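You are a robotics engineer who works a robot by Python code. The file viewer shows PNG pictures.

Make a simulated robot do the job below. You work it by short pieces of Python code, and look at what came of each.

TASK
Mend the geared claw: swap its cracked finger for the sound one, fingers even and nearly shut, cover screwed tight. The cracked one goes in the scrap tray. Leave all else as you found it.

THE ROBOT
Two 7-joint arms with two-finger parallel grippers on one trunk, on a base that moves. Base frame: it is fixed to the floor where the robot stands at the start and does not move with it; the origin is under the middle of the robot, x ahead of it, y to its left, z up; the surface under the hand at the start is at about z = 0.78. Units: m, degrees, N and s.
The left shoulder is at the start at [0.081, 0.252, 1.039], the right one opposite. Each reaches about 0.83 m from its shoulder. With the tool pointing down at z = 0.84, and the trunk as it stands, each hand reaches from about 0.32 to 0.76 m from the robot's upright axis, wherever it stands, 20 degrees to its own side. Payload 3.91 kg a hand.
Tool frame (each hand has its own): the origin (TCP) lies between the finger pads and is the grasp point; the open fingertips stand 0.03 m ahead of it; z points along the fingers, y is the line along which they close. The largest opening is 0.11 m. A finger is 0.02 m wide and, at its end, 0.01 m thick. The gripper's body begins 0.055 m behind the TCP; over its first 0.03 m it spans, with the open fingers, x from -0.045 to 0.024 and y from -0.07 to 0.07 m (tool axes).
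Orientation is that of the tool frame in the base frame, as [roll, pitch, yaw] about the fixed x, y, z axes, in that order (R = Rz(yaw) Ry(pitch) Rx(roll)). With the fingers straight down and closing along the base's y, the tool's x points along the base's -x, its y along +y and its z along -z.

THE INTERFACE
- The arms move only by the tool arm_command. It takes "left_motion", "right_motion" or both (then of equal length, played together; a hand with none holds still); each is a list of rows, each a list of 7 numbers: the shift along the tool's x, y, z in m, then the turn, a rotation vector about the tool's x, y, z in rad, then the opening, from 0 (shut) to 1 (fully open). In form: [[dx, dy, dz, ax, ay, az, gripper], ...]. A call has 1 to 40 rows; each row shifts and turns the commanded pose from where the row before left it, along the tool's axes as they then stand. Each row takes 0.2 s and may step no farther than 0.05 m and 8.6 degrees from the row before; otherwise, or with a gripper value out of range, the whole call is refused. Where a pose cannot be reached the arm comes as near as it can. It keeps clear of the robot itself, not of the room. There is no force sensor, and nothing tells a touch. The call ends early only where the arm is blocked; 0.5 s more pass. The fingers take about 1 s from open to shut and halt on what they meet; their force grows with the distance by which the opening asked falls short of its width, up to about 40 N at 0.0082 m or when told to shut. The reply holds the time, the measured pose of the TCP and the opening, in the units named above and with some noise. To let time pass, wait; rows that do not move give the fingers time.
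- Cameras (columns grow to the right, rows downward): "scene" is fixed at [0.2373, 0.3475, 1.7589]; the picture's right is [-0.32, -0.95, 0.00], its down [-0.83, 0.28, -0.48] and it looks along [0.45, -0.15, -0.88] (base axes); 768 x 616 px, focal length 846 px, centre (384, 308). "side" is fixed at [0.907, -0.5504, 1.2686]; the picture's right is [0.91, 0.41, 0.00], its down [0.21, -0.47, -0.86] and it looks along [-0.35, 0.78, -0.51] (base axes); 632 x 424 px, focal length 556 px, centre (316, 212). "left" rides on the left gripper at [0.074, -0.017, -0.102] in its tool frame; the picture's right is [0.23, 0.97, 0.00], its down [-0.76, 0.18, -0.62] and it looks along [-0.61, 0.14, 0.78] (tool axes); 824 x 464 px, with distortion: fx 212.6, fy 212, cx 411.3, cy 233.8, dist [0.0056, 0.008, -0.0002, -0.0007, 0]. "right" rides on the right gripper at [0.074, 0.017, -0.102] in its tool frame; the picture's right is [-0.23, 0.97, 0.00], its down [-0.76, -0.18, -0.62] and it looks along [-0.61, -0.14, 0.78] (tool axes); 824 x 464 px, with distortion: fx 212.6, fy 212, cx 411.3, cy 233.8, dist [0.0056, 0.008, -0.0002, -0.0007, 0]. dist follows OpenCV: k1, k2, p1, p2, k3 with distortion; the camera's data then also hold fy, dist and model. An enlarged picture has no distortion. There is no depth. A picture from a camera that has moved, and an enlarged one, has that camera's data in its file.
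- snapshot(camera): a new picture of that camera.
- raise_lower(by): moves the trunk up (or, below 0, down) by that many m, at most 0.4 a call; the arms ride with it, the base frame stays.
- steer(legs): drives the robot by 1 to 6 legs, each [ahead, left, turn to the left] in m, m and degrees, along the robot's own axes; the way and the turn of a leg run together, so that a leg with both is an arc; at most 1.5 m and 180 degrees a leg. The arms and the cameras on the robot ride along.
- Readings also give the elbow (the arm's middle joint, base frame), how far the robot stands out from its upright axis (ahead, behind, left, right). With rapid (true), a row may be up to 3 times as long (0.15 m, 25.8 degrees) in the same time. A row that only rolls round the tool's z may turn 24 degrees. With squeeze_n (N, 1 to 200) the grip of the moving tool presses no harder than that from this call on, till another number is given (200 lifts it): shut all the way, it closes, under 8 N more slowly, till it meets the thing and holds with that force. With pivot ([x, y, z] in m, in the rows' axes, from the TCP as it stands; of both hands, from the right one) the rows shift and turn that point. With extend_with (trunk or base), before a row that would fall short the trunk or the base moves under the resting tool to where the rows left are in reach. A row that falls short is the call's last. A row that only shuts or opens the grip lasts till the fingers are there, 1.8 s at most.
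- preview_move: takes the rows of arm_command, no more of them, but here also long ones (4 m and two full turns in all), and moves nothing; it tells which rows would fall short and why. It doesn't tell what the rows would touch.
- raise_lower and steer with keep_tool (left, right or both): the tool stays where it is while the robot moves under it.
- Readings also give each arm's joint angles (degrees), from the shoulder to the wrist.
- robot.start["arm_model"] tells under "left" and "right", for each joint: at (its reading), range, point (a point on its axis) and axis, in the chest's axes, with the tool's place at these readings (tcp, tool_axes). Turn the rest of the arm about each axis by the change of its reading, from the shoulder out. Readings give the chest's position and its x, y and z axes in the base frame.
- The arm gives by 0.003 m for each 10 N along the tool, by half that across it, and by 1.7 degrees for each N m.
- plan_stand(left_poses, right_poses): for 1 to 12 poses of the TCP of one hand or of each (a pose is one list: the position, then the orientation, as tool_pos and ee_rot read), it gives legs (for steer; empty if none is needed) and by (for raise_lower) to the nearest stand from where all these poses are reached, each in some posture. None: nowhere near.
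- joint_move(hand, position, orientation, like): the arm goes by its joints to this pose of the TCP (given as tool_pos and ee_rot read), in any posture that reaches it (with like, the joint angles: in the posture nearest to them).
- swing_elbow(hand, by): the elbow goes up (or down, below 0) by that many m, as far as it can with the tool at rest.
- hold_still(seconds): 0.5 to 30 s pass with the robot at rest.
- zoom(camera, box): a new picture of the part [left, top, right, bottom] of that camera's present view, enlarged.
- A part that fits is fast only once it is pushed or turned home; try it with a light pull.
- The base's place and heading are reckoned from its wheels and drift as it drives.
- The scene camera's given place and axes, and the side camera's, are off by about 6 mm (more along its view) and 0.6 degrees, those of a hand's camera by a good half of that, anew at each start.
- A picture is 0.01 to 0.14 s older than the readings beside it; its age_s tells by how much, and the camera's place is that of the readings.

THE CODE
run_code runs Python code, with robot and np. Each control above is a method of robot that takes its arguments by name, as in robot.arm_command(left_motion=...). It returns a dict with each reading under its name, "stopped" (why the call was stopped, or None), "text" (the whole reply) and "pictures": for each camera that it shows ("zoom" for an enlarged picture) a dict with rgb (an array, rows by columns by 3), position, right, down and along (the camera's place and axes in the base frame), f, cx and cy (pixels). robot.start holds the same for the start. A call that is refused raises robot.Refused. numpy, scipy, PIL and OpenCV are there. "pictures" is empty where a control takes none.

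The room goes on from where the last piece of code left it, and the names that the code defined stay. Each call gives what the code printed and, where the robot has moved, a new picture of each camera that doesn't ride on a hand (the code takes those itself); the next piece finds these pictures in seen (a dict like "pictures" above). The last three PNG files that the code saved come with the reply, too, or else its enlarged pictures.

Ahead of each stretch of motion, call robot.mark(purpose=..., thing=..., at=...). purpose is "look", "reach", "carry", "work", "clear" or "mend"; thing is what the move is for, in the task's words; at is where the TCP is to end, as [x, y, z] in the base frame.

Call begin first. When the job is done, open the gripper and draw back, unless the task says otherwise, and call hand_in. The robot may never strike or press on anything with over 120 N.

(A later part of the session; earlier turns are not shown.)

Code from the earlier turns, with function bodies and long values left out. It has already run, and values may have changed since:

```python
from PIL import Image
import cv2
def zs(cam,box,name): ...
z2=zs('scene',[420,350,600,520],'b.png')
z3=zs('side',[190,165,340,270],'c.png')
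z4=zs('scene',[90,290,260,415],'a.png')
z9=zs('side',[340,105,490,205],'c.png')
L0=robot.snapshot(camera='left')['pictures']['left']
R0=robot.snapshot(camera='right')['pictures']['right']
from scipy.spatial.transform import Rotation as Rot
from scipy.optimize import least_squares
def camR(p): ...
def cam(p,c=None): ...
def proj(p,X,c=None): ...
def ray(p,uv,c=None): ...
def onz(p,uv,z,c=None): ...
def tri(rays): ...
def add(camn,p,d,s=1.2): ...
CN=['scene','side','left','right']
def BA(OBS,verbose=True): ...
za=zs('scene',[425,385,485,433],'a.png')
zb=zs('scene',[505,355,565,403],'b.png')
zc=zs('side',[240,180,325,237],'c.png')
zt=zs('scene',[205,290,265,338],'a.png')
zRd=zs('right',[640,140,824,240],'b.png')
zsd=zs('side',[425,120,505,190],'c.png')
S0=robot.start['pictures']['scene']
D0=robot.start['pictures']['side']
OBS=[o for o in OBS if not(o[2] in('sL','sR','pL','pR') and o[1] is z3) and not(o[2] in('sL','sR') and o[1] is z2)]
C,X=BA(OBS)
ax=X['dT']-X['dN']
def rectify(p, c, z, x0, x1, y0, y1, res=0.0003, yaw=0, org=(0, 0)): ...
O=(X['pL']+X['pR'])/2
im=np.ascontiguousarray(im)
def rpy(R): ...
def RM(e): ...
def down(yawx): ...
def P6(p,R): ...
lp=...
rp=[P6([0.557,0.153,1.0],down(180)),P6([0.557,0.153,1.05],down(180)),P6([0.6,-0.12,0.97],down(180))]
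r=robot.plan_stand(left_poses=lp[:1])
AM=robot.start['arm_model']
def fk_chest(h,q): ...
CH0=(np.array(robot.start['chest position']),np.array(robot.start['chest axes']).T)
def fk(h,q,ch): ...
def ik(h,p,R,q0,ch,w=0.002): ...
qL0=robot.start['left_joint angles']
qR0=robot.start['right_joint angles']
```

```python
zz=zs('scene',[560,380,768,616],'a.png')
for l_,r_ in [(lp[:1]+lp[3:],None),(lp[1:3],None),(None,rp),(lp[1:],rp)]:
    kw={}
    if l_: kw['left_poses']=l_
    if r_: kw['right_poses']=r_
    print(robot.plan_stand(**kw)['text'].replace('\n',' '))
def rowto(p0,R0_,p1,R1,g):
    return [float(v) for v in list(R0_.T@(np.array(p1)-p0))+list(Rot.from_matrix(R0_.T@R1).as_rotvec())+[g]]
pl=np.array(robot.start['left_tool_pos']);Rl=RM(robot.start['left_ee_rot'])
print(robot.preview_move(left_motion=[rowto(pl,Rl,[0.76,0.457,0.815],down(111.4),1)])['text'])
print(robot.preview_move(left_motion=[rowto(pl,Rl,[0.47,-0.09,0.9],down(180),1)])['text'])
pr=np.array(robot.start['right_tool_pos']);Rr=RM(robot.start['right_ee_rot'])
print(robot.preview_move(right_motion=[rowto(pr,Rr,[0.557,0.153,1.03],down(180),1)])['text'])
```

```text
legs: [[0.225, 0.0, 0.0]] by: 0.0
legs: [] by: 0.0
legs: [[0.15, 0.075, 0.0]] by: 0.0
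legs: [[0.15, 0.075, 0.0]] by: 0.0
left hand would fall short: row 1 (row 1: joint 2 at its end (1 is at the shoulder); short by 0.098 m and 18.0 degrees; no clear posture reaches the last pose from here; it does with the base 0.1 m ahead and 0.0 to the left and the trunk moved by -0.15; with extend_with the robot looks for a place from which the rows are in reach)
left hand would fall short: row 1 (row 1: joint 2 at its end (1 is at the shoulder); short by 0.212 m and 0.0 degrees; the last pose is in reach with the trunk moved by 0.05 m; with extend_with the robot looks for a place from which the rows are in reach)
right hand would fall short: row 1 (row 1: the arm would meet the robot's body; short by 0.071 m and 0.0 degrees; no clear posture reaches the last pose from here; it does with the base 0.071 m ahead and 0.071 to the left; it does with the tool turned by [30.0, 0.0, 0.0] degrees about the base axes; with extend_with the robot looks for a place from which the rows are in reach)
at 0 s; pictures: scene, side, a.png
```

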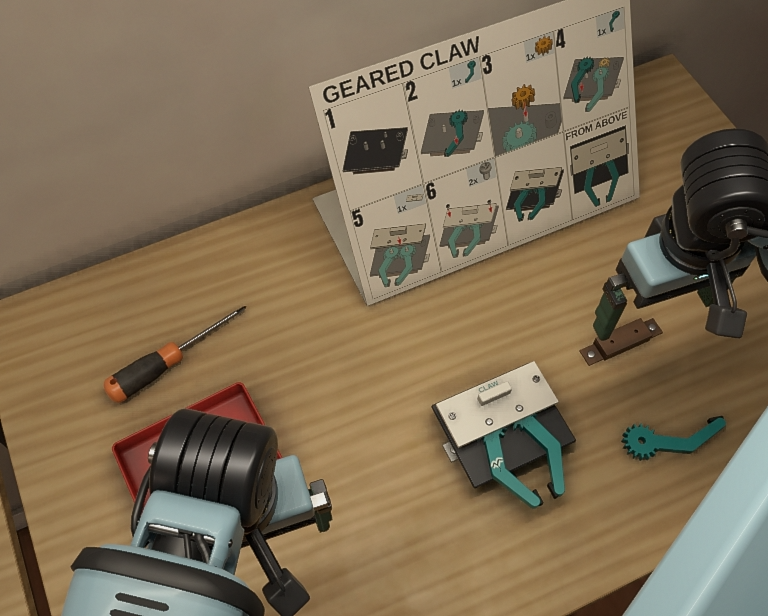

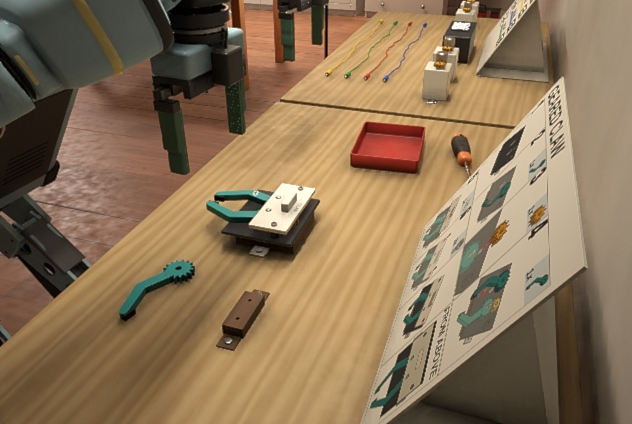

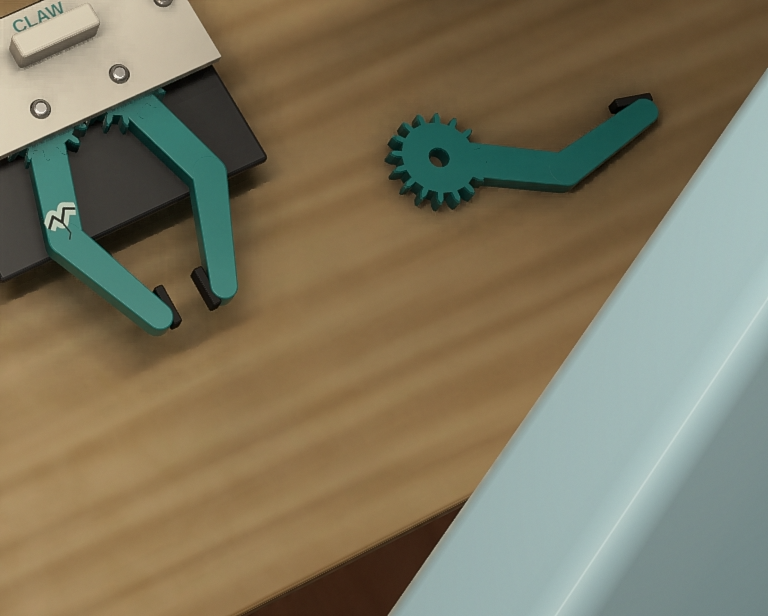

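```python
def Z(cam,box): return robot.zoom(camera=cam,box=[int(round(b)) for b in box])['pictures']['zoom']
ref_sp=Z('scene',[610,390,738,493]); ref_cl=Z('scene',[462,405,590,508]); ref_bl=Z('scene',[560,295,688,398]); ref_cov=Z('scene',[430,355,570,467])
ref_sp_side=Z('side',[105,250,210,321]); ref_fs=Z('side',[198,175,303,246])
robot.mark(purpose='reach',thing='screwdriver',at=[0.76,0.457,0.815])
r=robot.raise_lower(by=0.1); print(r['text'])
```

```text
time: 1.8
left_tool_pos: [0.4495, 0.3944, 1.1068]
left_ee_rot: [-179.9, -0.2, -179.9]
left_gripper_width: 0.1099
left_joint angles: [4.7, 125.4, 28.6, 103.7, 122.1, -84.3, 27.8]
left_elbow: [0.1643, 0.5163, 1.3123]
right_tool_pos: [0.5421, -0.0536, 1.1135]
right_ee_rot: [-179.9, -0.1, -179.9]
right_gripper_width: 0.1099
right_joint angles: [124.6, 12.6, -70.8, 75.2, -87.8, 112.0, -115.7]
right_elbow: [0.3927, -0.2964, 1.1857]
trunk travel left (down, up): [-0.4, 0.114]
robot x, y, heading: [-0.0044, -0.0013, 0.4]
stands out: [0.591, 0.292, 0.595, 0.373]
chest position: [0.0465, 0.0002, 1.1426]
chest axes: [[0.8906, -0.0001, -0.4548], [0.0, 1.0, -0.0001], [0.4548, 0.0001, 0.8906]]
at 2 s; pictures: scene, side, 038_zoom.png, 039_zoom.png, 040_zoom.png
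```

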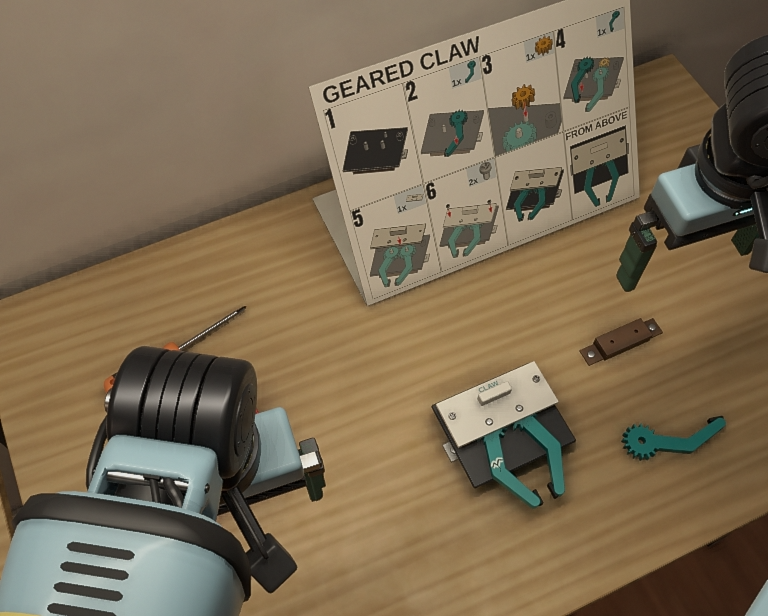

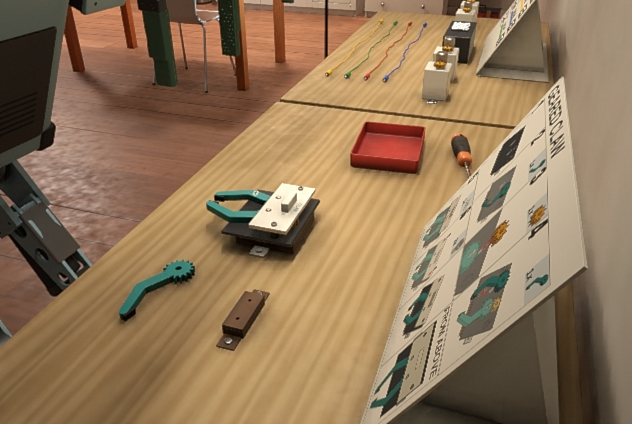

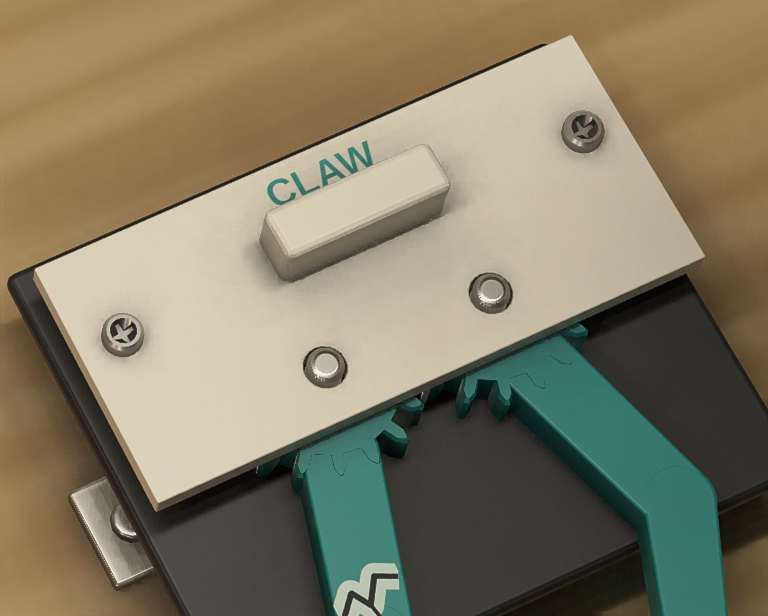

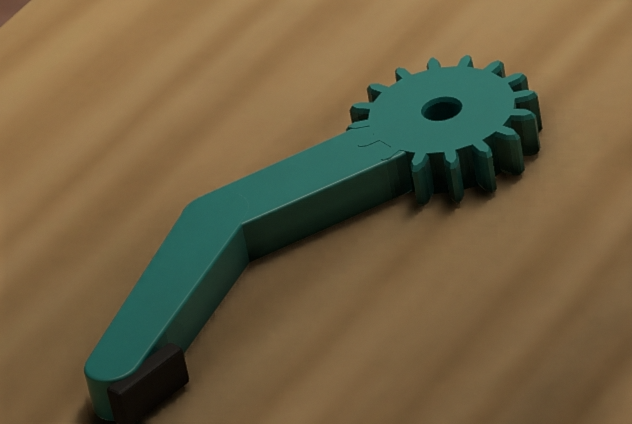

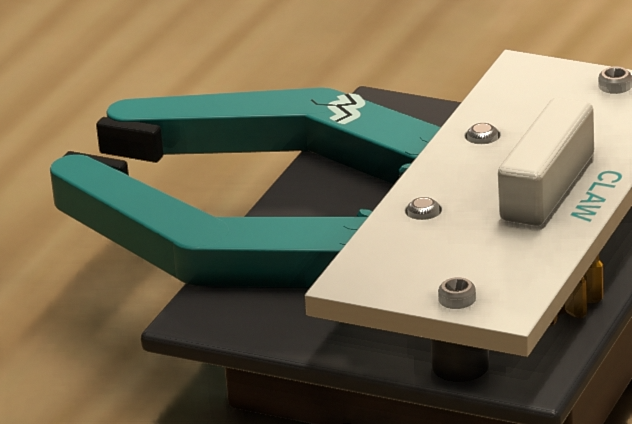

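```python
ST=r
def pose(h,s=None):
    s=s or ST; return np.array(s[h+'_tool_pos'],float),RM(s[h+'_ee_rot'])
def pv(h,seq,shift=(0,0,0),start=None):
    p,R=start or pose(h); rows=[]
    for p1,R1 in seq:
        p1=np.array(p1)-np.array(shift); rows.append(rowto(p,R,p1,R1,0.5)); p,R=p1,R1
    return robot.preview_move(**{h+'_motion':rows})['text']
def frame(x,z):
    x=np.array(x,float);z=np.array(z,float);z/=np.linalg.norm(z);x=x-z*(x@z);x/=np.linalg.norm(x);return np.stack([x,np.cross(z,x),z],1)
Rho=frame([0,0,1],[0.364,-0.928,0])
for sh in [(0.17,0,0),(0.2,0,0),(0.2,0.05,0),(0.23,0.0,0),(0.23,0.06,0)]:
    print(sh)
    print('  L',pv('left',[([0.76,0.457,0.9],down(111.4)),([0.76,0.457,0.812],down(111.4)),([0.72,0.42,0.95],down(111.4)),([0.62,0.2,1.02],Rho)],sh)[:300])
    print('  R',pv('right',[([0.62,0.19,1.12],down(180)),([0.557,0.153,1.05],down(180)),([0.557,0.153,1.0],down(180)),([0.6,-0.12,0.97],down(180))],sh)[:300])
    print('  L2',pv('left',[([0.563,0.097,0.865],down(186)),([0.47,-0.09,0.815],down(186))],sh)[:300])
print(robot.plan_stand(left_poses=lp,right_poses=rp)['text'])
```

```text
(0.17, 0, 0)
  L every row is in reach
  R right hand would fall short: row 1, 2 (row 1: the arm would meet the robot's body; short by 0.074 m and 0.0 degrees; another posture of the arm reaches the last pose; with extend_with the robot looks for a place from which the rows are in reach)
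  L2 left hand would fall short: row 1, 2 (row 1: joint 1, 2 at its end (1 is at the shoulder); short by 0.013 m and 0.0 degrees; another posture of the arm reaches the last pose; with extend_with the robot looks for a place from which the rows are in reach)
(0.2, 0, 0)
  L every row is in reach
  R right hand would fall short: row 1, 2 (row 1: the arm would meet the robot's body; short by 0.068 m and 0.0 degrees; another posture of the arm reaches the last pose; with extend_with the robot looks for a place from which the rows are in reach)
  L2 left hand would fall short: row 1, 2 (row 1: joint 1, 2 at its end (1 is at the shoulder); short by 0.01 m and 0.0 degrees; another posture of the arm reaches the last pose; with extend_with the robot looks for a place from which the rows are in reach)
(0.2, 0.05, 0)
  L left hand would fall short: row 4 (row 4: joint 4 at its end (1 is at the shoulder); short by 0.121 m and 86.0 degrees; another posture of the arm reaches the last pose; with extend_with the robot looks for a place from which the rows are in reach)
  R right hand would fall short: row 1 (row 1: the arm would meet the robot's body; short by 0.007 m and 0.0 degrees; another posture of the arm reaches the last pose; with extend_with the robot looks for a place from which the rows are in reach)
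  L2 left hand would fall short: row 1, 2 (row 1: joint 1, 2 at its end (1 is at the shoulder); short by 0.068 m and 1.0 degrees; another posture of the arm reaches the last pose; with extend_with the robot looks for a place from which the rows are in reach)
(0.23, 0.0, 0)
  L left hand would fall short: row 4 (row 4: joint 4 at its end (1 is at the shoulder); short by 0.144 m and 102.0 degrees; another posture of the arm reaches the last pose; with extend_with the robot looks for a place from which the rows are in reach)
  R right hand would fall short: row 1, 2 (row 1: the arm would meet the robot's body; short by 0.067 m and 0.0 degrees; another posture of the arm reaches the last pose; with extend_with the robot looks for a place from which the rows are in reach)
  L2 left hand would fall short: row 1, 2 (row 1: joint 1, 2 at its end (1 is at the shoulder); short by 0.012 m and 0.0 degrees; another posture of the arm reaches the last pose; with extend_with the robot looks for a place from which the rows are in reach)
(0.23, 0.06, 0)
  L left hand would fall short: row 4 (row 4: joint 4 at its end (1 is at the shoulder); short by 0.157 m and 112.0 degrees; another posture of the arm reaches the last pose; with extend_with the robot looks for a place from which the rows are in reach)
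  R every row is in reach
  L2 left hand would fall short: row 1, 2 (row 1: joint 1, 2 at its end (1 is at the shoulder); short by 0.081 m and 1.0 degrees; another posture of the arm reaches the last pose; with extend_with the robot looks for a place from which the rows are in reach)
legs: [[0.225, 0.075, 0.0]]
by: 0.0
at 2 s; pictures: scene, side
```

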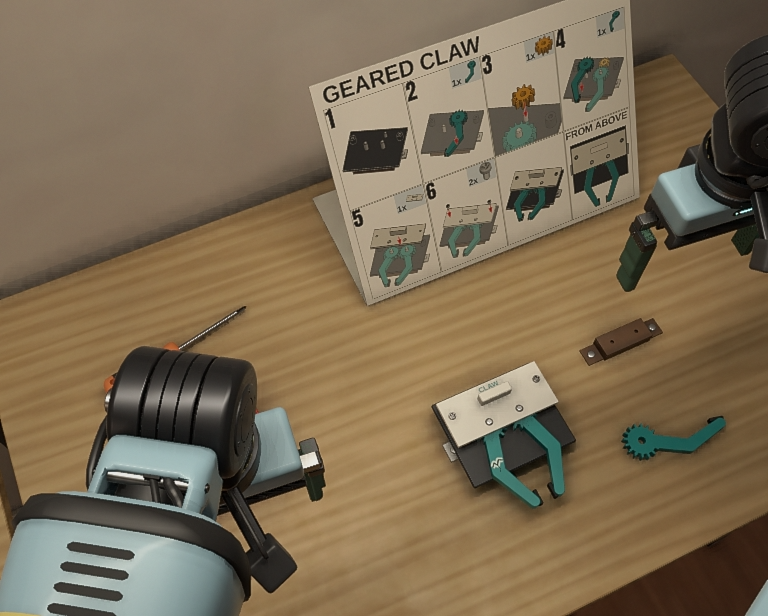

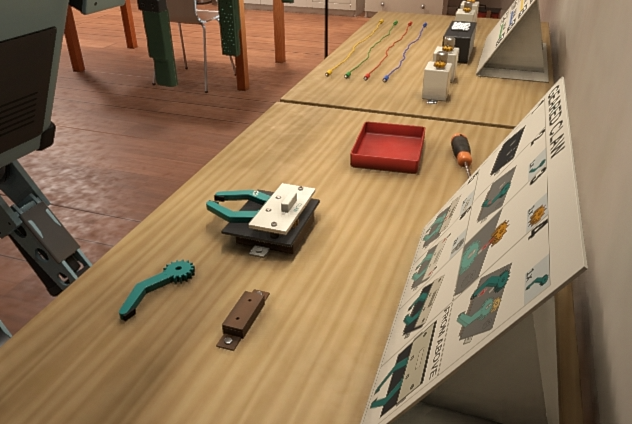

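```python
def chest(s=None):
    s=s or ST; return (np.array(s['chest position']),np.array(s['chest axes']).T)
def swivel_solutions(h,p,R,ch,n=24):
    # analytic-ish scan: constrain elbow swivel
    rg=np.array(AM[h]['range']); sols=[]; rng=np.random.default_rng(0)
    for k in range(n):
        q0=rng.uniform(rg[:,0],rg[:,1]); q,e=ik(h,np.array(p),R,q0,ch,w=0.0005)
        if e<0.02:
            m=np.minimum(q-rg[:,0],rg[:,1]-q); sols.append((m[:6].min(),q,fk(h,q,ch)[2]))
    return sorted(sols,key=lambda s:-s[0])
ch=chest(); ch=(ch[0]+[0.18,0.05,0],ch[1])
for h,p,R in [('left',[0.47,-0.09,0.815],down(180)),('left',[0.563,0.097,0.865],down(186)),('left',[0.76,0.457,0.812],down(111.4)),('left',[0.64,0.12,1.02],Rho),('right',[0.557,0.153,1.02],down(180))]:
    print(h,p)
    for m,q,el in swivel_solutions(h,p,R,ch)[:7]: print('   ',round(m),q.round(0),el)
```

```text
left [0.47, -0.09, 0.815]
    13 [  87.  -10.  -90.   97. -119.   98.  -75.] [0.5238 0.2124 0.9739]
    12 [ 99. -11. -99.  97.  72. -87. 110.] [0.5473 0.2078 1.0289]
    11 [  81.  -11.  -85.   97.   55. -104.  101.] [0.5056 0.2109 0.9463]
    11 [ 104.  -12. -103.   97. -104.   82.  -69.] [0.5536 0.2029 1.0552]
    6 [ 118.  -17. -113.   97.  -92.   66.  -66.] [0.5551 0.1796 1.1288]
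    2 [ 127.  -21. -119.   97.   97.  -56.  113.] [0.5437 0.1589 1.172 ]
    1 [ 129.  -22. -121.   97.  -81.   54.  -67.] [0.5399 0.1537 1.1811]
left [0.563, 0.097, 0.865]
    27 [ 129.   18. -116.  117.  -90.   65.  -77.] [0.5659 0.3768 1.1854]
    24 [ 135.   14. -123.  117.  -86.   57.  -78.] [0.5621 0.3575 1.2205]
    18 [ 140.   10. -129.  117.   98.  -50.  101.] [0.5564 0.3383 1.2472]
    18 [  96.   23.  -83.  117. -108.   97.  -82.] [0.5436 0.4036 1.025 ]
    13 [  91.   22.  -78.  117. -111.  102.  -84.] [0.5349 0.3995 1.0003]
    7 [  85.   20.  -71.  117.   65. -108.   93.] [0.5223 0.3911 0.9708]
    1 [ 157.   -8. -146.  117.  125.  -26.   86.] [0.5128 0.2417 1.323 ]
left [0.76, 0.457, 0.812]
    13 [  72.   37.  -28.   72.   46. -102.  -58.] [0.4564 0.4898 0.9561]
    12 [124. -11. 128.  72.  70.  58.  59.] [0.5754 0.2616 1.1539]
    10 [-56. 135.  51.  72. -73.  60. 131.] [0.4949 0.5229 1.1461]
    9 [  86.  -14.   60.   72.  -54.  -98. -116.] [0.5336 0.2489 0.9749]
    9 [ 86. -14.  61.  72. 125.  98.  64.] [0.535  0.2468 0.9783]
    8 [-58. 134.  55.  72. -76.  62. 132.] [0.492  0.5265 1.1388]
    7 [ 115.  -16.  111.   72.  -95.  -69. -124.] [0.5715 0.2382 1.111 ]
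left [0.64, 0.12, 1.02]
    18 [ 77.  56. -65. 126. 109.  -6. 137.] [0.4124 0.5616 1.0065]
    18 [ 75.  55. -63. 126. -73.   7. -40.] [0.4108 0.5604 1.002 ]
    18 [ 74.  55. -62. 126. -75.   8. -39.] [0.4097 0.5595 0.9989]
    18 [ 45.  31. -22. 126. -96.  42. -32.] [0.3617 0.4632 0.8652]
    18 [ 43.  24. -17. 126. -98.  49. -34.] [0.354  0.4298 0.8448]
    18 [  41.   18.  -13.  126. -100.   56.  -35.] [0.3491 0.4012 0.832 ]
    18 [  89.   58.  -79.  126.   36.    3. -146.] [0.425  0.5682 1.0426]
right [0.557, 0.153, 1.02]
    20 [139.  -3. -97.  94. -69.  80. -85.] [ 0.5532 -0.1529  1.2511]
    19 [141.  -4. -99.  94. -67.  78. -86.] [ 0.5487 -0.1512  1.2618]
    17 [122.  -4. -81.  94. -85.  98. -81.] [ 0.5733 -0.1518  1.1643]
    14 [119.  -4. -79.  94. -87. 101. -81.] [ 0.5739 -0.1491  1.149 ]
    6 [ 164.  -12. -121.   94.  144.  -57.   76.] [ 0.4734 -0.1053  1.3568]
    2 [ 108.   -7.  -69.   94.   83. -113.   98.] [ 0.5691 -0.1332  1.0951]
    1 [ 107.   -7.  -68.   94.   81. -114.   98.] [ 0.5678 -0.1309  1.0893]
at 2 s; pictures: none, as the robot has not moved
```

```python
def ok(h,p,R,sh):
    t=robot.plan_stand(**{h+'_poses':[P6(np.array(p)-np.array(sh),R)]}); return (t.get('legs')==[] and t.get('by')==0)
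for sh in [(0.17,0.0,0),(0.17,0.03,0),(0.17,0.06,0),(0.2,0.03,0),(0.2,0.06,0),(0.23,0.04,0)]:
    print(sh,[ok(*a,sh) for a in [('left',[0.76,0.457,0.812],down(111.4)),('left',[0.46,-0.095,0.81],down(260)),('left',[0.46,-0.095,0.88],down(260)),('right',[0.557,0.153,1.0],down(180)),('right',[0.557,0.153,1.04],down(180))]],
      pv('right',[([0.6,0.1,1.1],down(180)),([0.557,0.153,1.04],down(180)),([0.557,0.153,1.0],down(180))],sh)[:130])
```

```text
(0.17, 0.0, 0) [False, True, True, True, False] every row is in reach
(0.17, 0.03, 0) [False, True, True, True, True] every row is in reach
(0.17, 0.06, 0) [False, True, True, True, True] every row is in reach
(0.2, 0.03, 0) [False, True, True, True, True] every row is in reach
(0.2, 0.06, 0) [False, True, True, True, True] every row is in reach
(0.23, 0.04, 0) [True, True, True, True, True] every row is in reach
at 2 s; pictures: scene, side
```

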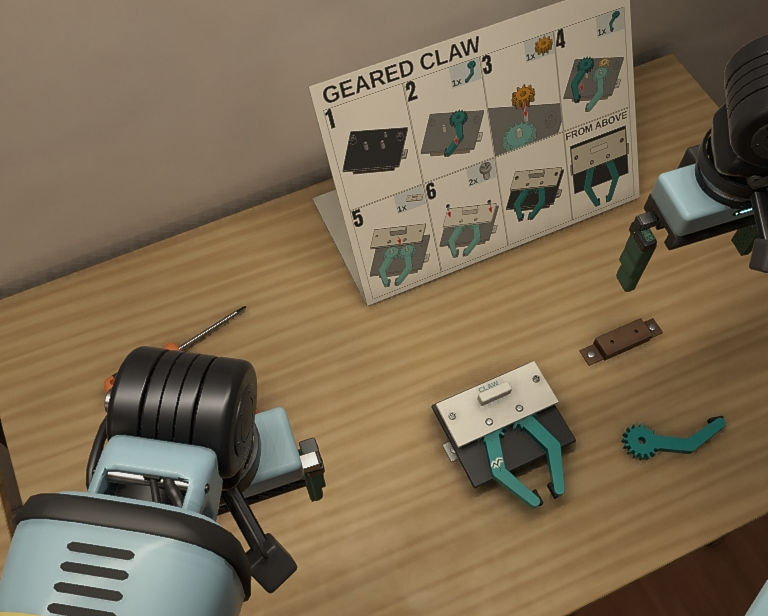

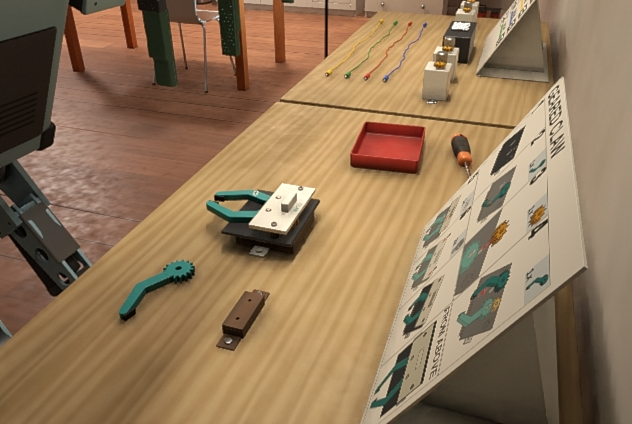

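```python
print('manual',onz(S0,(367,304),0.78,C['scene']),onz(S0,(638,198),0.78,C['scene']),tri([ray(S0,(310,86),C['scene']),ray(D0,(563,76),C['side'])]))
ST=robot.steer(legs=[[0.185,0.03,0]]); print(ST['text'])
```

```text
manual [0.758  0.1929 0.78  ] [ 0.7975 -0.2254  0.78  ] (array([0.9026, 0.2072, 1.0457]), [0.0006783773131789191, 0.0006783773131786232])
time: 3.9
left_tool_pos: [0.6326, 0.4268, 1.108]
left_ee_rot: [-179.9, 0.0, -179.8]
left_gripper_width: 0.1099
left_joint angles: [4.8, 125.4, 28.6, 103.7, 122.1, -84.3, 27.7]
left_elbow: [0.3494, 0.5467, 1.3149]
right_tool_pos: [0.7245, -0.0202, 1.1134]
right_ee_rot: [-179.9, 0.0, -179.8]
right_gripper_width: 0.1099
right_joint angles: [124.7, 12.5, -70.8, 75.1, -87.8, 112.0, -115.7]
right_elbow: [0.5766, -0.2613, 1.1859]
trunk travel left (down, up): [-0.398, 0.117]
robot x, y, heading: [0.185, 0.0319, 0.1]
stands out: [0.59, 0.292, 0.595, 0.373]
chest position: [0.2296, 0.032, 1.143]
chest axes: [[0.8909, 0.0024, -0.4542], [-0.0027, 1.0, 0.0001], [0.4542, 0.0012, 0.8909]]
at 4 s; pictures: scene, side
```

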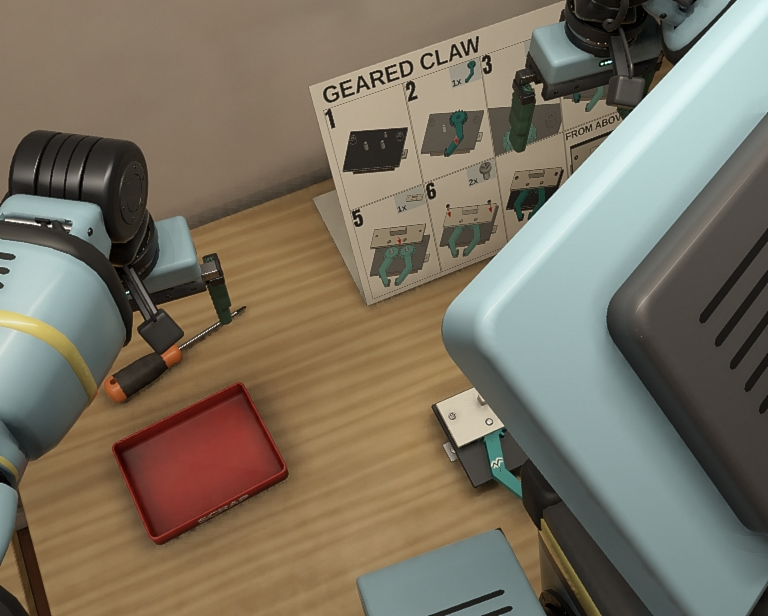

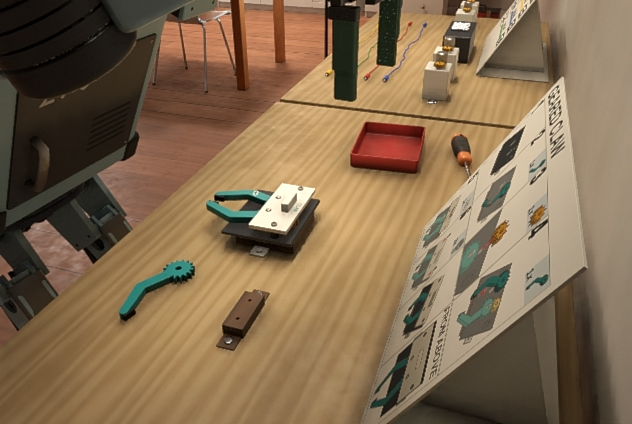

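```python
def snap(c): return robot.snapshot(camera=c)['pictures'][c]
def save(p,n): Image.fromarray(p['rgb'] if isinstance(p,dict) else p).save(n)
L1=snap('left');R1=snap('right');save(L1,'a.png');save(R1,'b.png')
rr=[robot.snapshot(camera='left') for i in range(4)]
print(rr[0].keys())
for q in rr: print(q['pictures']['left']['position'],q['pictures']['left']['along'],q.get('left_tool_pos'),q.get('left_ee_rot'))
```

```text
dict_keys(['stopped', 'text', 'taken', 'pictures'])
[0.5581 0.4094 1.2103] [ 0.6069  0.1417 -0.782 ] None None
[0.5581 0.4094 1.2103] [ 0.6069  0.1417 -0.782 ] None None
[0.5581 0.4094 1.2103] [ 0.6069  0.1417 -0.782 ] None None
[0.5581 0.4094 1.2103] [ 0.6069  0.1417 -0.782 ] None None
at 4 s; pictures: a.png, b.png
```

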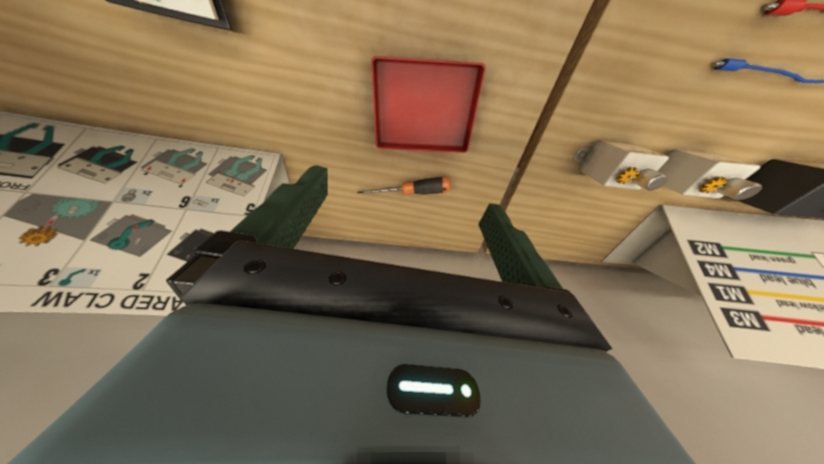

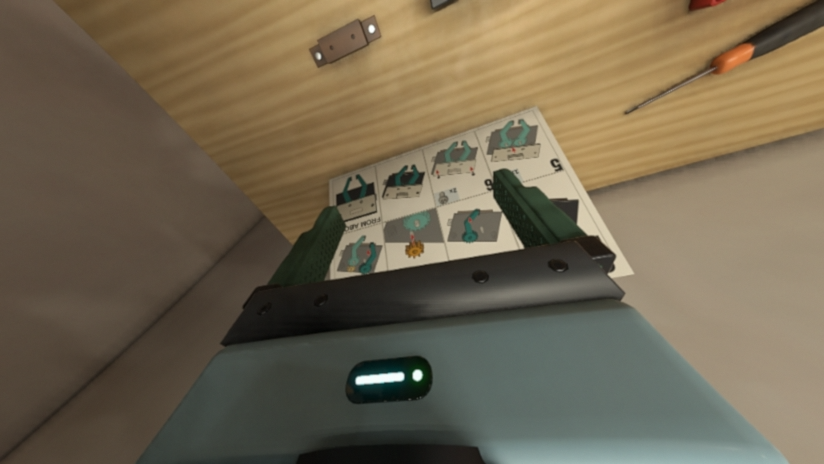

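```python
zL1=Z('left',[350,145,490,224]);zR1=Z('right',[290,5,430,84]);zR1b=Z('right',[615,30,775,120])
save(zL1,'a.png');save(zR1,'b.png');save(zR1b,'c.png')
for z,cn,ks in((zL1,'left',['dT','dB','dN','dH','tFR','tFL']),(zR1,'right',['hL','hR','bL','bR']),(zR1b,'right',['dT','dB','dN'])):
    print({k:proj(z,X[k],C[cn]).round(1) for k in ks})
```

```text
{'dT': array([ 47.9, 274.9]), 'dB': array([ 87.5, 271.9]), 'dN': array([307.8, 251.3]), 'dH': array([559.6, 255.7]), 'tFR': array([163.1,   8.5]), 'tFL': array([687.3,  40. ])}
{'hL': array([360.9, 161.8]), 'hR': array([232.8, 226.3]), 'bL': array([473.2, 115.6]), 'bR': array([153.3, 275.9])}
{'dT': array([119.7, 396.9]), 'dB': array([178.4, 368.3]), 'dN': array([512.6, 199.8])}
at 4 s; pictures: a.png, b.png, c.png
```

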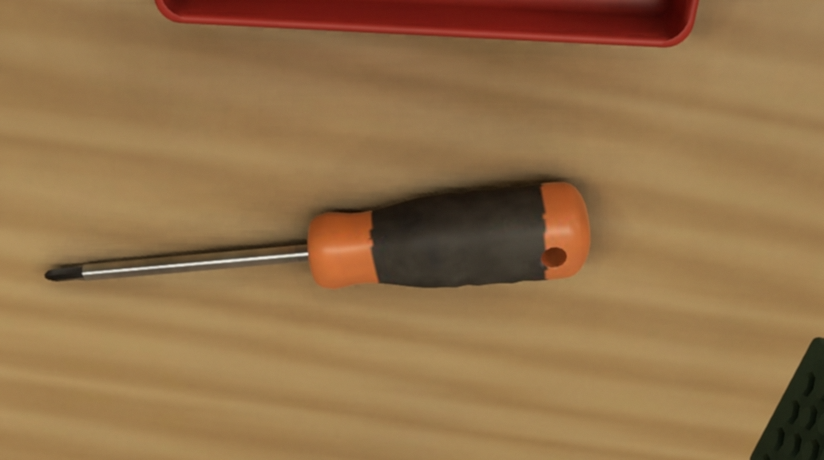

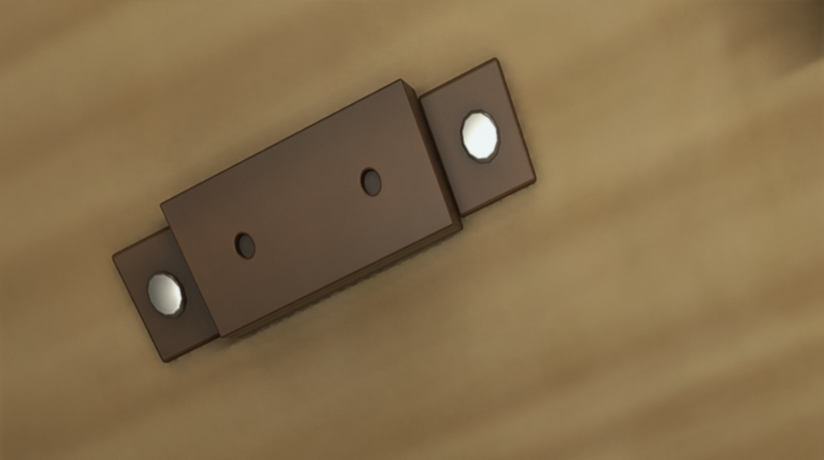

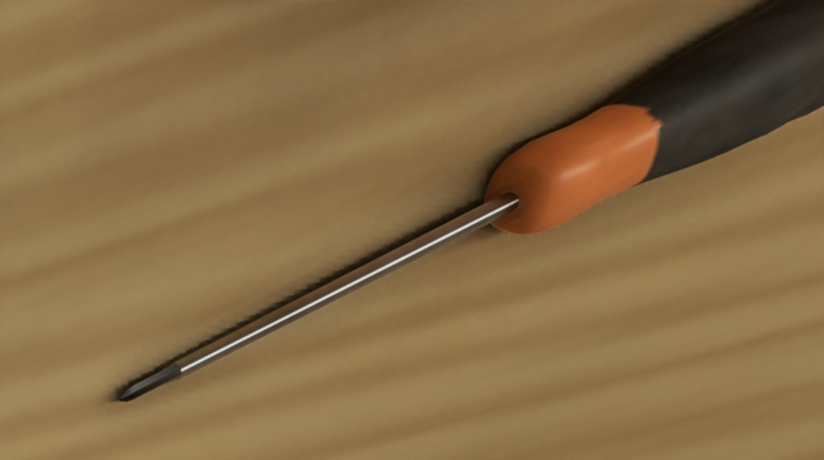

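```python
EP=1
for o in OBS: o[1]['cam']=o[0]; o[1]['ep']=0
for p,c in((S0,'scene'),(D0,'side'),(ref_sp,'scene'),(ref_cl,'scene'),(ref_bl,'scene'),(ref_cov,'scene'),(ref_sp_side,'side'),(ref_fs,'side'),(z4,'scene'),(z2,'scene')): p['cam']=c;p['ep']=0
for p,c in((zL1,'left'),(zR1,'right'),(zR1b,'right'),(L1,'left'),(R1,'right')): p['cam']=c;p['ep']=1
def tag(p,c): p['cam']=c; p['ep']=0 if c in('scene','side') else EP; return p
def Z(c,box): return tag(robot.zoom(camera=c,box=[int(round(b)) for b in box])['pictures']['zoom'],c)
def snap(c): return tag(robot.snapshot(camera=c)['pictures'][c],c)
CAL={n:C[n].copy() for n in CN}; CAL['D0']=np.zeros(3)
def cam(p,K=None):
    if K is None or not isinstance(K,dict): K=CAL
    if '_R' not in p: p['_R']=camR(p)
    R=p['_R']; t=np.array(p['position'],float); c=K[p['cam']]
    t=t+R@c[:3]; R=R@Rot.from_rotvec(c[3:6]).as_matrix()
    key=pkey(p)
    if key in K:
        e=K[key]; t=t+e[:3]; R=Rot.from_rotvec(e[3:]).as_matrix()@R
    if p['ep']!=EP:
        d=K['D%d'%p['ep']]; cs,sn=np.cos(d[2]),np.sin(d[2]); Q=np.array([[cs,-sn,0],[sn,cs,0],[0,0,1]]); o=np.array([0.2,0,0])
        t=Q@(t-o)+o+[d[0],d[1],0]; R=Q@R
    return R,t
def pkey(p): return (p['cam'],)+tuple(np.round(p['position'],4))
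def add(p,d,s=1.2):
    for k,v in d.items(): OBS.append((p['cam'],p,k,np.array(v,float),s))
SIG={'scene':[.004,.004,.007,.007,.007,.007],'side':[.004,.004,.007,.007,.007,.007],'left':[.002,.002,.004,.004,.004,.004],'right':[.002,.002,.004,.004,.004,.004]}
def BA(verbose=True,pn=(0.0003,0.0008)):
    global X
    names=sorted({o[2] for o in OBS})
    X0=[X[n] if n in X else tri([ray(o[1],o[3]) for o in OBS if o[2]==n])[0] for n in names]
    blocks=[(n,np.array(SIG[n])) for n in CN]+[('D%d'%e,np.array([.01,.01,.015])) for e in range(EP)]
    blocks+=[(k,np.array([pn[0]]*3+[pn[1]]*3)) for k in sorted({pkey(o[1]) for o in OBS if o[0] in('left','right')})]
    idx=np.cumsum([0]+[len(b[1]) for b in blocks]); sg=np.concatenate([b[1] for b in blocks])
    grp={}
    for o in OBS: grp.setdefault(id(o[1]),[]).append(o)
    G=[(g[0][1],[names.index(o[2]) for o in g],np.array([o[3] for o in g]),np.array([o[4] for o in g])[:,None]) for g in grp.values()]
    def un(v): return {b[0]:v[idx[i]:idx[i+1]] for i,b in enumerate(blocks)},v[idx[-1]:].reshape(-1,3)
    def f(v):
        K,P=un(v)
        return np.concatenate([((np.atleast_2d(proj(p,P[ii],K))-uv)/s).ravel() for p,ii,uv,s in G]+[v[:idx[-1]]/sg])
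    v0=np.r_[np.concatenate([CAL.get(b[0],np.zeros(len(b[1]))) for b in blocks]),np.ravel(X0)]
    s=least_squares(f,v0,x_scale=1e-3,loss='soft_l1',f_scale=2.0)
    K,P=un(s.x); CAL.update(K); X=dict(X); X.update(zip(names,P))
    if verbose:
        print('rms',np.sqrt(np.mean(s.fun**2)))
        for n in CN+['D0']: print(n,CAL[n])
        print('  '.join(f"{n}{X[n]}" for n in names))
        for o in OBS:
            e=(proj(o[1],X[o[2]])-o[3])/o[4]
            if np.abs(e).max()>2.2: print('res',o[0],o[2],o[3],e)
add(zL1,dict(dT=(45,274),dB=(83,271),dN=(307,251),dH=(555,257)),1.5)
add(zR1,dict(hL=(371,182),hR=(245,245),bL=(480,136),bR=(166,294)),1.2)
add(zR1b,dict(dT=(120,400),dB=(180,370),dN=(513,202)),1.5)
BA()
```

```text
rms 0.5342238896056488
scene [ 0.0013 -0.0009  0.0027  0.0015  0.0016  0.0011]
side [-0.0021  0.0035  0.0047 -0.0058 -0.0048 -0.0013]
left [ 0.      0.0005 -0.0002 -0.0028  0.0033  0.0004]
right [ 0.0006  0.0002 -0.0026  0.0029 -0.0062 -0.0032]
D0 [ 0.0032 -0.0014  0.0043]
bL[ 0.5972 -0.0544  0.7844]  bR[ 0.6071 -0.1461  0.7841]  cFL[0.5793 0.1646 0.8302]  cFR[0.5935 0.0338 0.83  ]  cNL[0.5216 0.1588 0.8295]  cNR[0.5361 0.0276 0.8296]  dB[0.7973 0.359  0.7866]  dH[0.739  0.5236 0.8106]  dN[0.767  0.4391 0.7917]  dT[0.8037 0.3444 0.7839]  hL[ 0.6002 -0.0824  0.7952]  hR[ 0.604  -0.1183  0.7952]  pL[0.5386 0.1143 0.8315]  pR[0.5428 0.0746 0.8317]  sL[0.5585 0.1525 0.8335]  sR[0.5708 0.0411 0.8336]  sp[ 0.471  -0.0601  0.7909]  tFL[0.6594 0.539  0.8079]  tFR[0.6879 0.3757 0.8094]  tNR[0.5645 0.3549 0.8075]
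res side tFR [331. 236.] [-3.3038 -0.998 ]
res left tNR [370. 198.] [0.5237 2.2723]
at 4 s; pictures: none, as the robot has not moved
```

```python
dax=X['dT']-X['dN']; dax/=np.linalg.norm(dax); print(dax, np.degrees(np.arctan2(dax[1],dax[0])))
def rect_plane(p,o,ex,ey,x0,x1,y0,y1,res):
    xs=np.arange(x0,x1,res); ys=np.arange(y1,y0,-res); XX,YY=np.meshgrid(xs,ys)
    P=o+XX[...,None]*ex+YY[...,None]*ey
    uv=proj(p,P.reshape(-1,3)).reshape(len(ys),len(xs),2).astype(np.float32)
    return np.ascontiguousarray(cv2.remap(p['rgb'],uv[...,0],uv[...,1],cv2.INTER_CUBIC))
ims=[]
for p in (zL1,z4):
    v=X['dN']-cam(p)[1]; ey=np.cross(v,dax); ey/=np.linalg.norm(ey)
    im=rect_plane(p,X['dT'],-dax,ey,-0.005,0.215,-0.03,0.03,0.0002)
    for k in range(0,22): cv2.line(im,(25+50*k,0),(25+50*k,12 if k%5 else 30),(0,0,255),1)
    for k in(-2,-1,0,1,2): 
        for xx in range(0,1100,12): cv2.line(im,(xx,150+50*k),(xx+2,150+50*k),(0,255,0),1)
    ims.append(im)
save(np.vstack(ims),'a.png')
```

```text
[ 0.3602 -0.9297 -0.0765] -68.82235795238262
at 4 s; pictures: a.png
```

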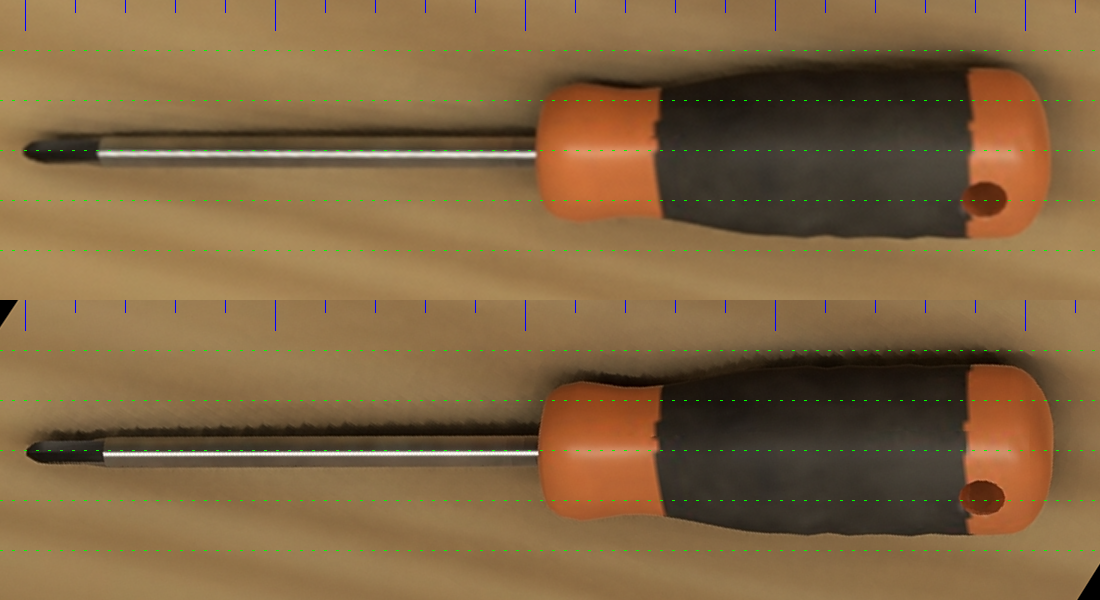

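```python
from scipy.spatial.transform import Slerp
MLOG={'left':[],'right':[]}
def logmount(h,s,pic):
    p,R=pose(h,s); MLOG[h].append((R.T@(np.array(pic['position'])-p),Rot.from_matrix(R.T@camR(pic))))
def mount(h):
    return np.mean([m[0] for m in MLOG[h]],0),Rot.concatenate([m[1] for m in MLOG[h]]).mean().as_matrix()
logmount('left',robot.start,L0);logmount('right',robot.start,R0);logmount('left',ST,L1);logmount('right',ST,R1)
def toolof(pic):
    t,M=mount(pic['cam']); R=camR(pic)@M.T; return np.array(pic['position'])-R@t,R
CMD={h:pose(h) for h in('left','right')}; GR={'left':1.0,'right':1.0}
def interp(start,g0,wps,v=0.04,w=7.5):
    """wps: list of (p,R,g[,v]); rounded corners, eased ends -> list of (p,R,g)"""
    P=[start[0]];Rs=[start[1]];G=[g0];T=[0]
    for wp in wps:
        p,R,g=wp[:3]; vv=wp[3] if len(wp)>3 else v
        d=np.linalg.norm(np.array(p)-P[-1]); rv=Rot.from_matrix(Rs[-1].T@R).as_rotvec(); a=np.degrees(np.linalg.norm(rv))
        T.append(T[-1]+max(d/vv,a/w,0.3));P.append(np.array(p,float));Rs.append(R);G.append(g)
    n=int(np.ceil(T[-1]+1.0)); sl=Slerp(T,Rot.from_matrix(Rs)); P=np.array(P)
    wt=np.ones(n); 
    if n>2: wt[0]=wt[-1]=0.5
    ts=np.minimum(np.cumsum(wt)/wt.sum()*T[-1],T[-1])
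    return [(np.array([np.interp(t,T,P[:,k]) for k in range(3)]),sl(t).as_matrix(),float(np.interp(t,T,G))) for t in ts]
def torows(start,seq):
    p,R=start;rows=[]
    for p1,R1,g in seq: rows.append(rowto(p,R,p1,R1,min(1,max(0,g)))); p,R=p1,R1
    return rows
def show(s=None,hs=('left','right')):
    s=s or ST
    for h in hs:
        p,R=pose(h,s); print(h,p,s[h+'_ee_rot'],'w',s[h+'_gripper_width'],'q',s[h+'_joint angles'],'err',((p-CMD[h][0])*1000).round(1),np.degrees(Rot.from_matrix(R@CMD[h][1].T).as_rotvec()).round(2))
    print('t',s['time'],'stopped',s['stopped'],'chest',s['chest position'])
def play(seqs,check=True,quiet=False,**kw):
    global ST
    n=max(len(s) for s in seqs.values())
    seqs={h:list(s)+[s[-1]]*(n-len(s)) for h,s in seqs.items()}
    for i in range(0,n,40):
        args={h+'_motion':torows(CMD[h],s[i:i+40]) for h,s in seqs.items()}
        if check:
            t=robot.preview_move(**args)['text']
            if 'short' in t: print('NOT RUN:',t); return False
        ST=robot.arm_command(**args,**kw)
        for h,s in seqs.items(): e=s[i:i+40][-1]; CMD[h]=(e[0],e[1]); GR[h]=e[2]
        if ST['stopped']: print(ST['text']); return False
    for h in seqs:
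        PIC[h]=snap(h); logmount(h,ST,PIC[h])
    if not quiet: show(hs=tuple(seqs))
    return True
PIC={}
def go(h,wps,v=0.04,w=7.5,**kw): return play({h:interp(CMD[h],GR[h],wps,v,w)},**kw)
Rg=frame(-dax,np.array([0,0,-1.])-dax*(dax@np.array([0,0,-1.])))
pg=X['dT']-0.118*dax-Rg[:,2]*0.0215
print(pg,rpy(Rg))
robot.mark(purpose='reach',thing='screwdriver',at=pg.tolist())
go('left',[(pg-Rg[:,2]*0.12+[-0.02,0,0],Rg,0.6),(pg-Rg[:,2]*0.05,Rg,0.52)])
save(PIC['left'],'a.png'); print(toolof(PIC['left'])[0])
```

```text
[0.7618 0.4525 0.8144] [-180.       -4.3863  111.1776]
left [0.7619 0.4501 0.8666] [-179.6, -4.3, 111.1] w 0.0569 q [-44.0, 137.6, 39.7, 73.8, 113.5, -63.2, -49.7] err [-1.3  1.1  2.4] [-0.22  0.34 -0.05]
t 7.4 stopped None chest [0.2294, 0.0323, 1.1427]
[0.762  0.4498 0.8654]
at 7 s; pictures: scene, side, a.png
```

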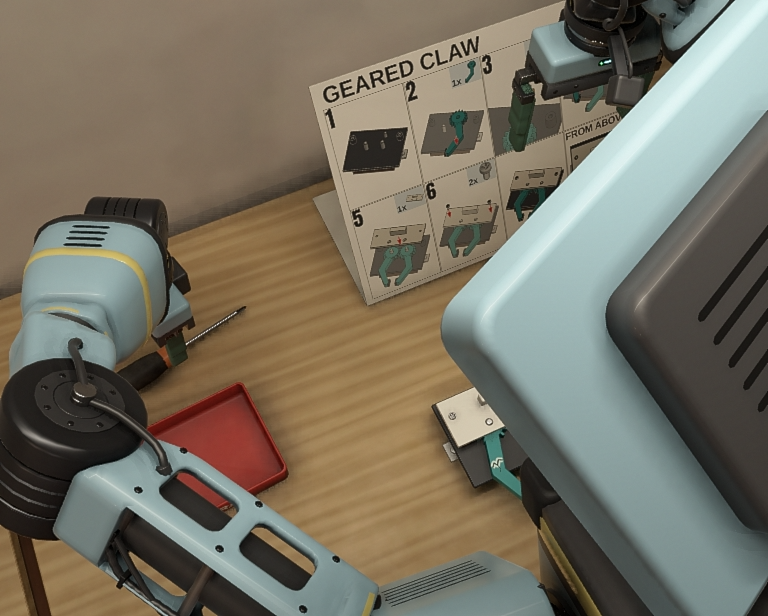

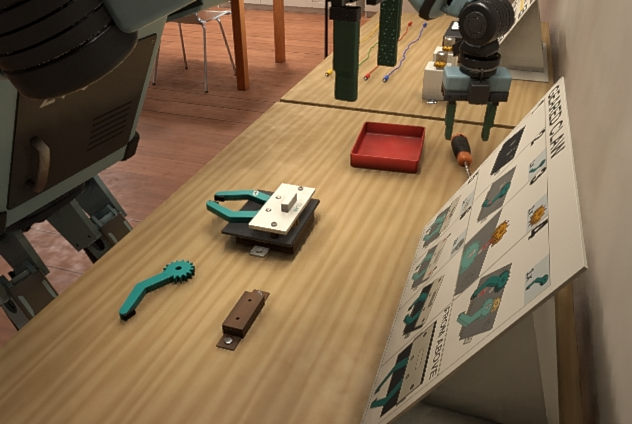

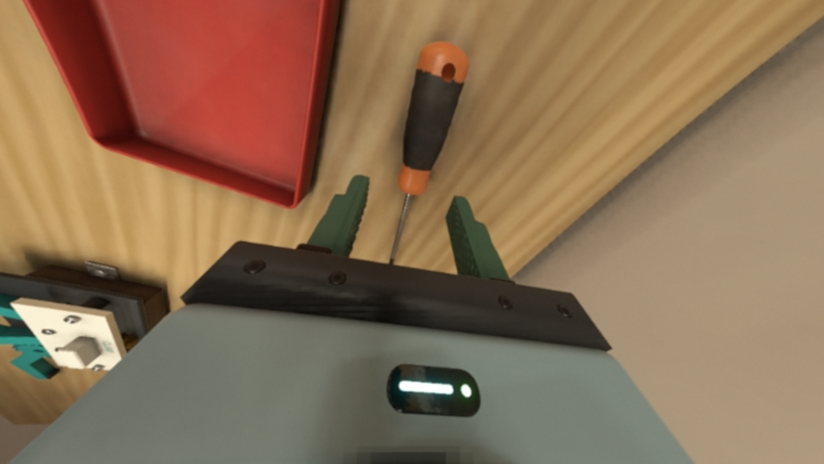

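```python
def overlay(p,pts,col=(255,0,255),r=3):
    im=np.ascontiguousarray(p['rgb'].copy())
    for q in pts:
        uv=proj(p,q); cv2.circle(im,(int(round(uv[0]*16)),int(round(uv[1]*16))),r*16,col,1,cv2.LINE_AA,4)
    return im
zL2=Z('left',[330,30,530,275]); 
save(overlay(zL2,[X[k] for k in('dT','dB','dN','dH')]+[X['dT']-s*dax for s in(0.118,0.14,0.17,0.205)]),'a.png')
zL2b=Z('left',[0,255,170,390]); save(overlay(zL2b,[X[k] for k in('cFL','cFR','cNL','cNR','sL','sR','pL','pR')]),'b.png')
print({k:proj(zL2,X[k]).round(1) for k in('dT','dB','dN','dH')})
print({k:proj(zL2b,X[k]).round(1) for k in('cFL','cFR','cNL','cNR','sL','sR','pL','pR')})
```

```text
{'dT': array([334.8, 444. ]), 'dB': array([337.8, 428. ]), 'dN': array([369. , 303.8]), 'dH': array([441.1,  80.2])}
{'cFL': array([420. , 215.2]), 'cFR': array([490.3, 395.5]), 'cNL': array([166.3, 156.7]), 'cNR': array([300.7, 362.4]), 'sL': array([322.5, 222.4]), 'sR': array([404.6, 382.8]), 'pL': array([263.2, 257.1]), 'pR': array([298.7, 317. ])}
at 7 s; pictures: a.png, b.png
```

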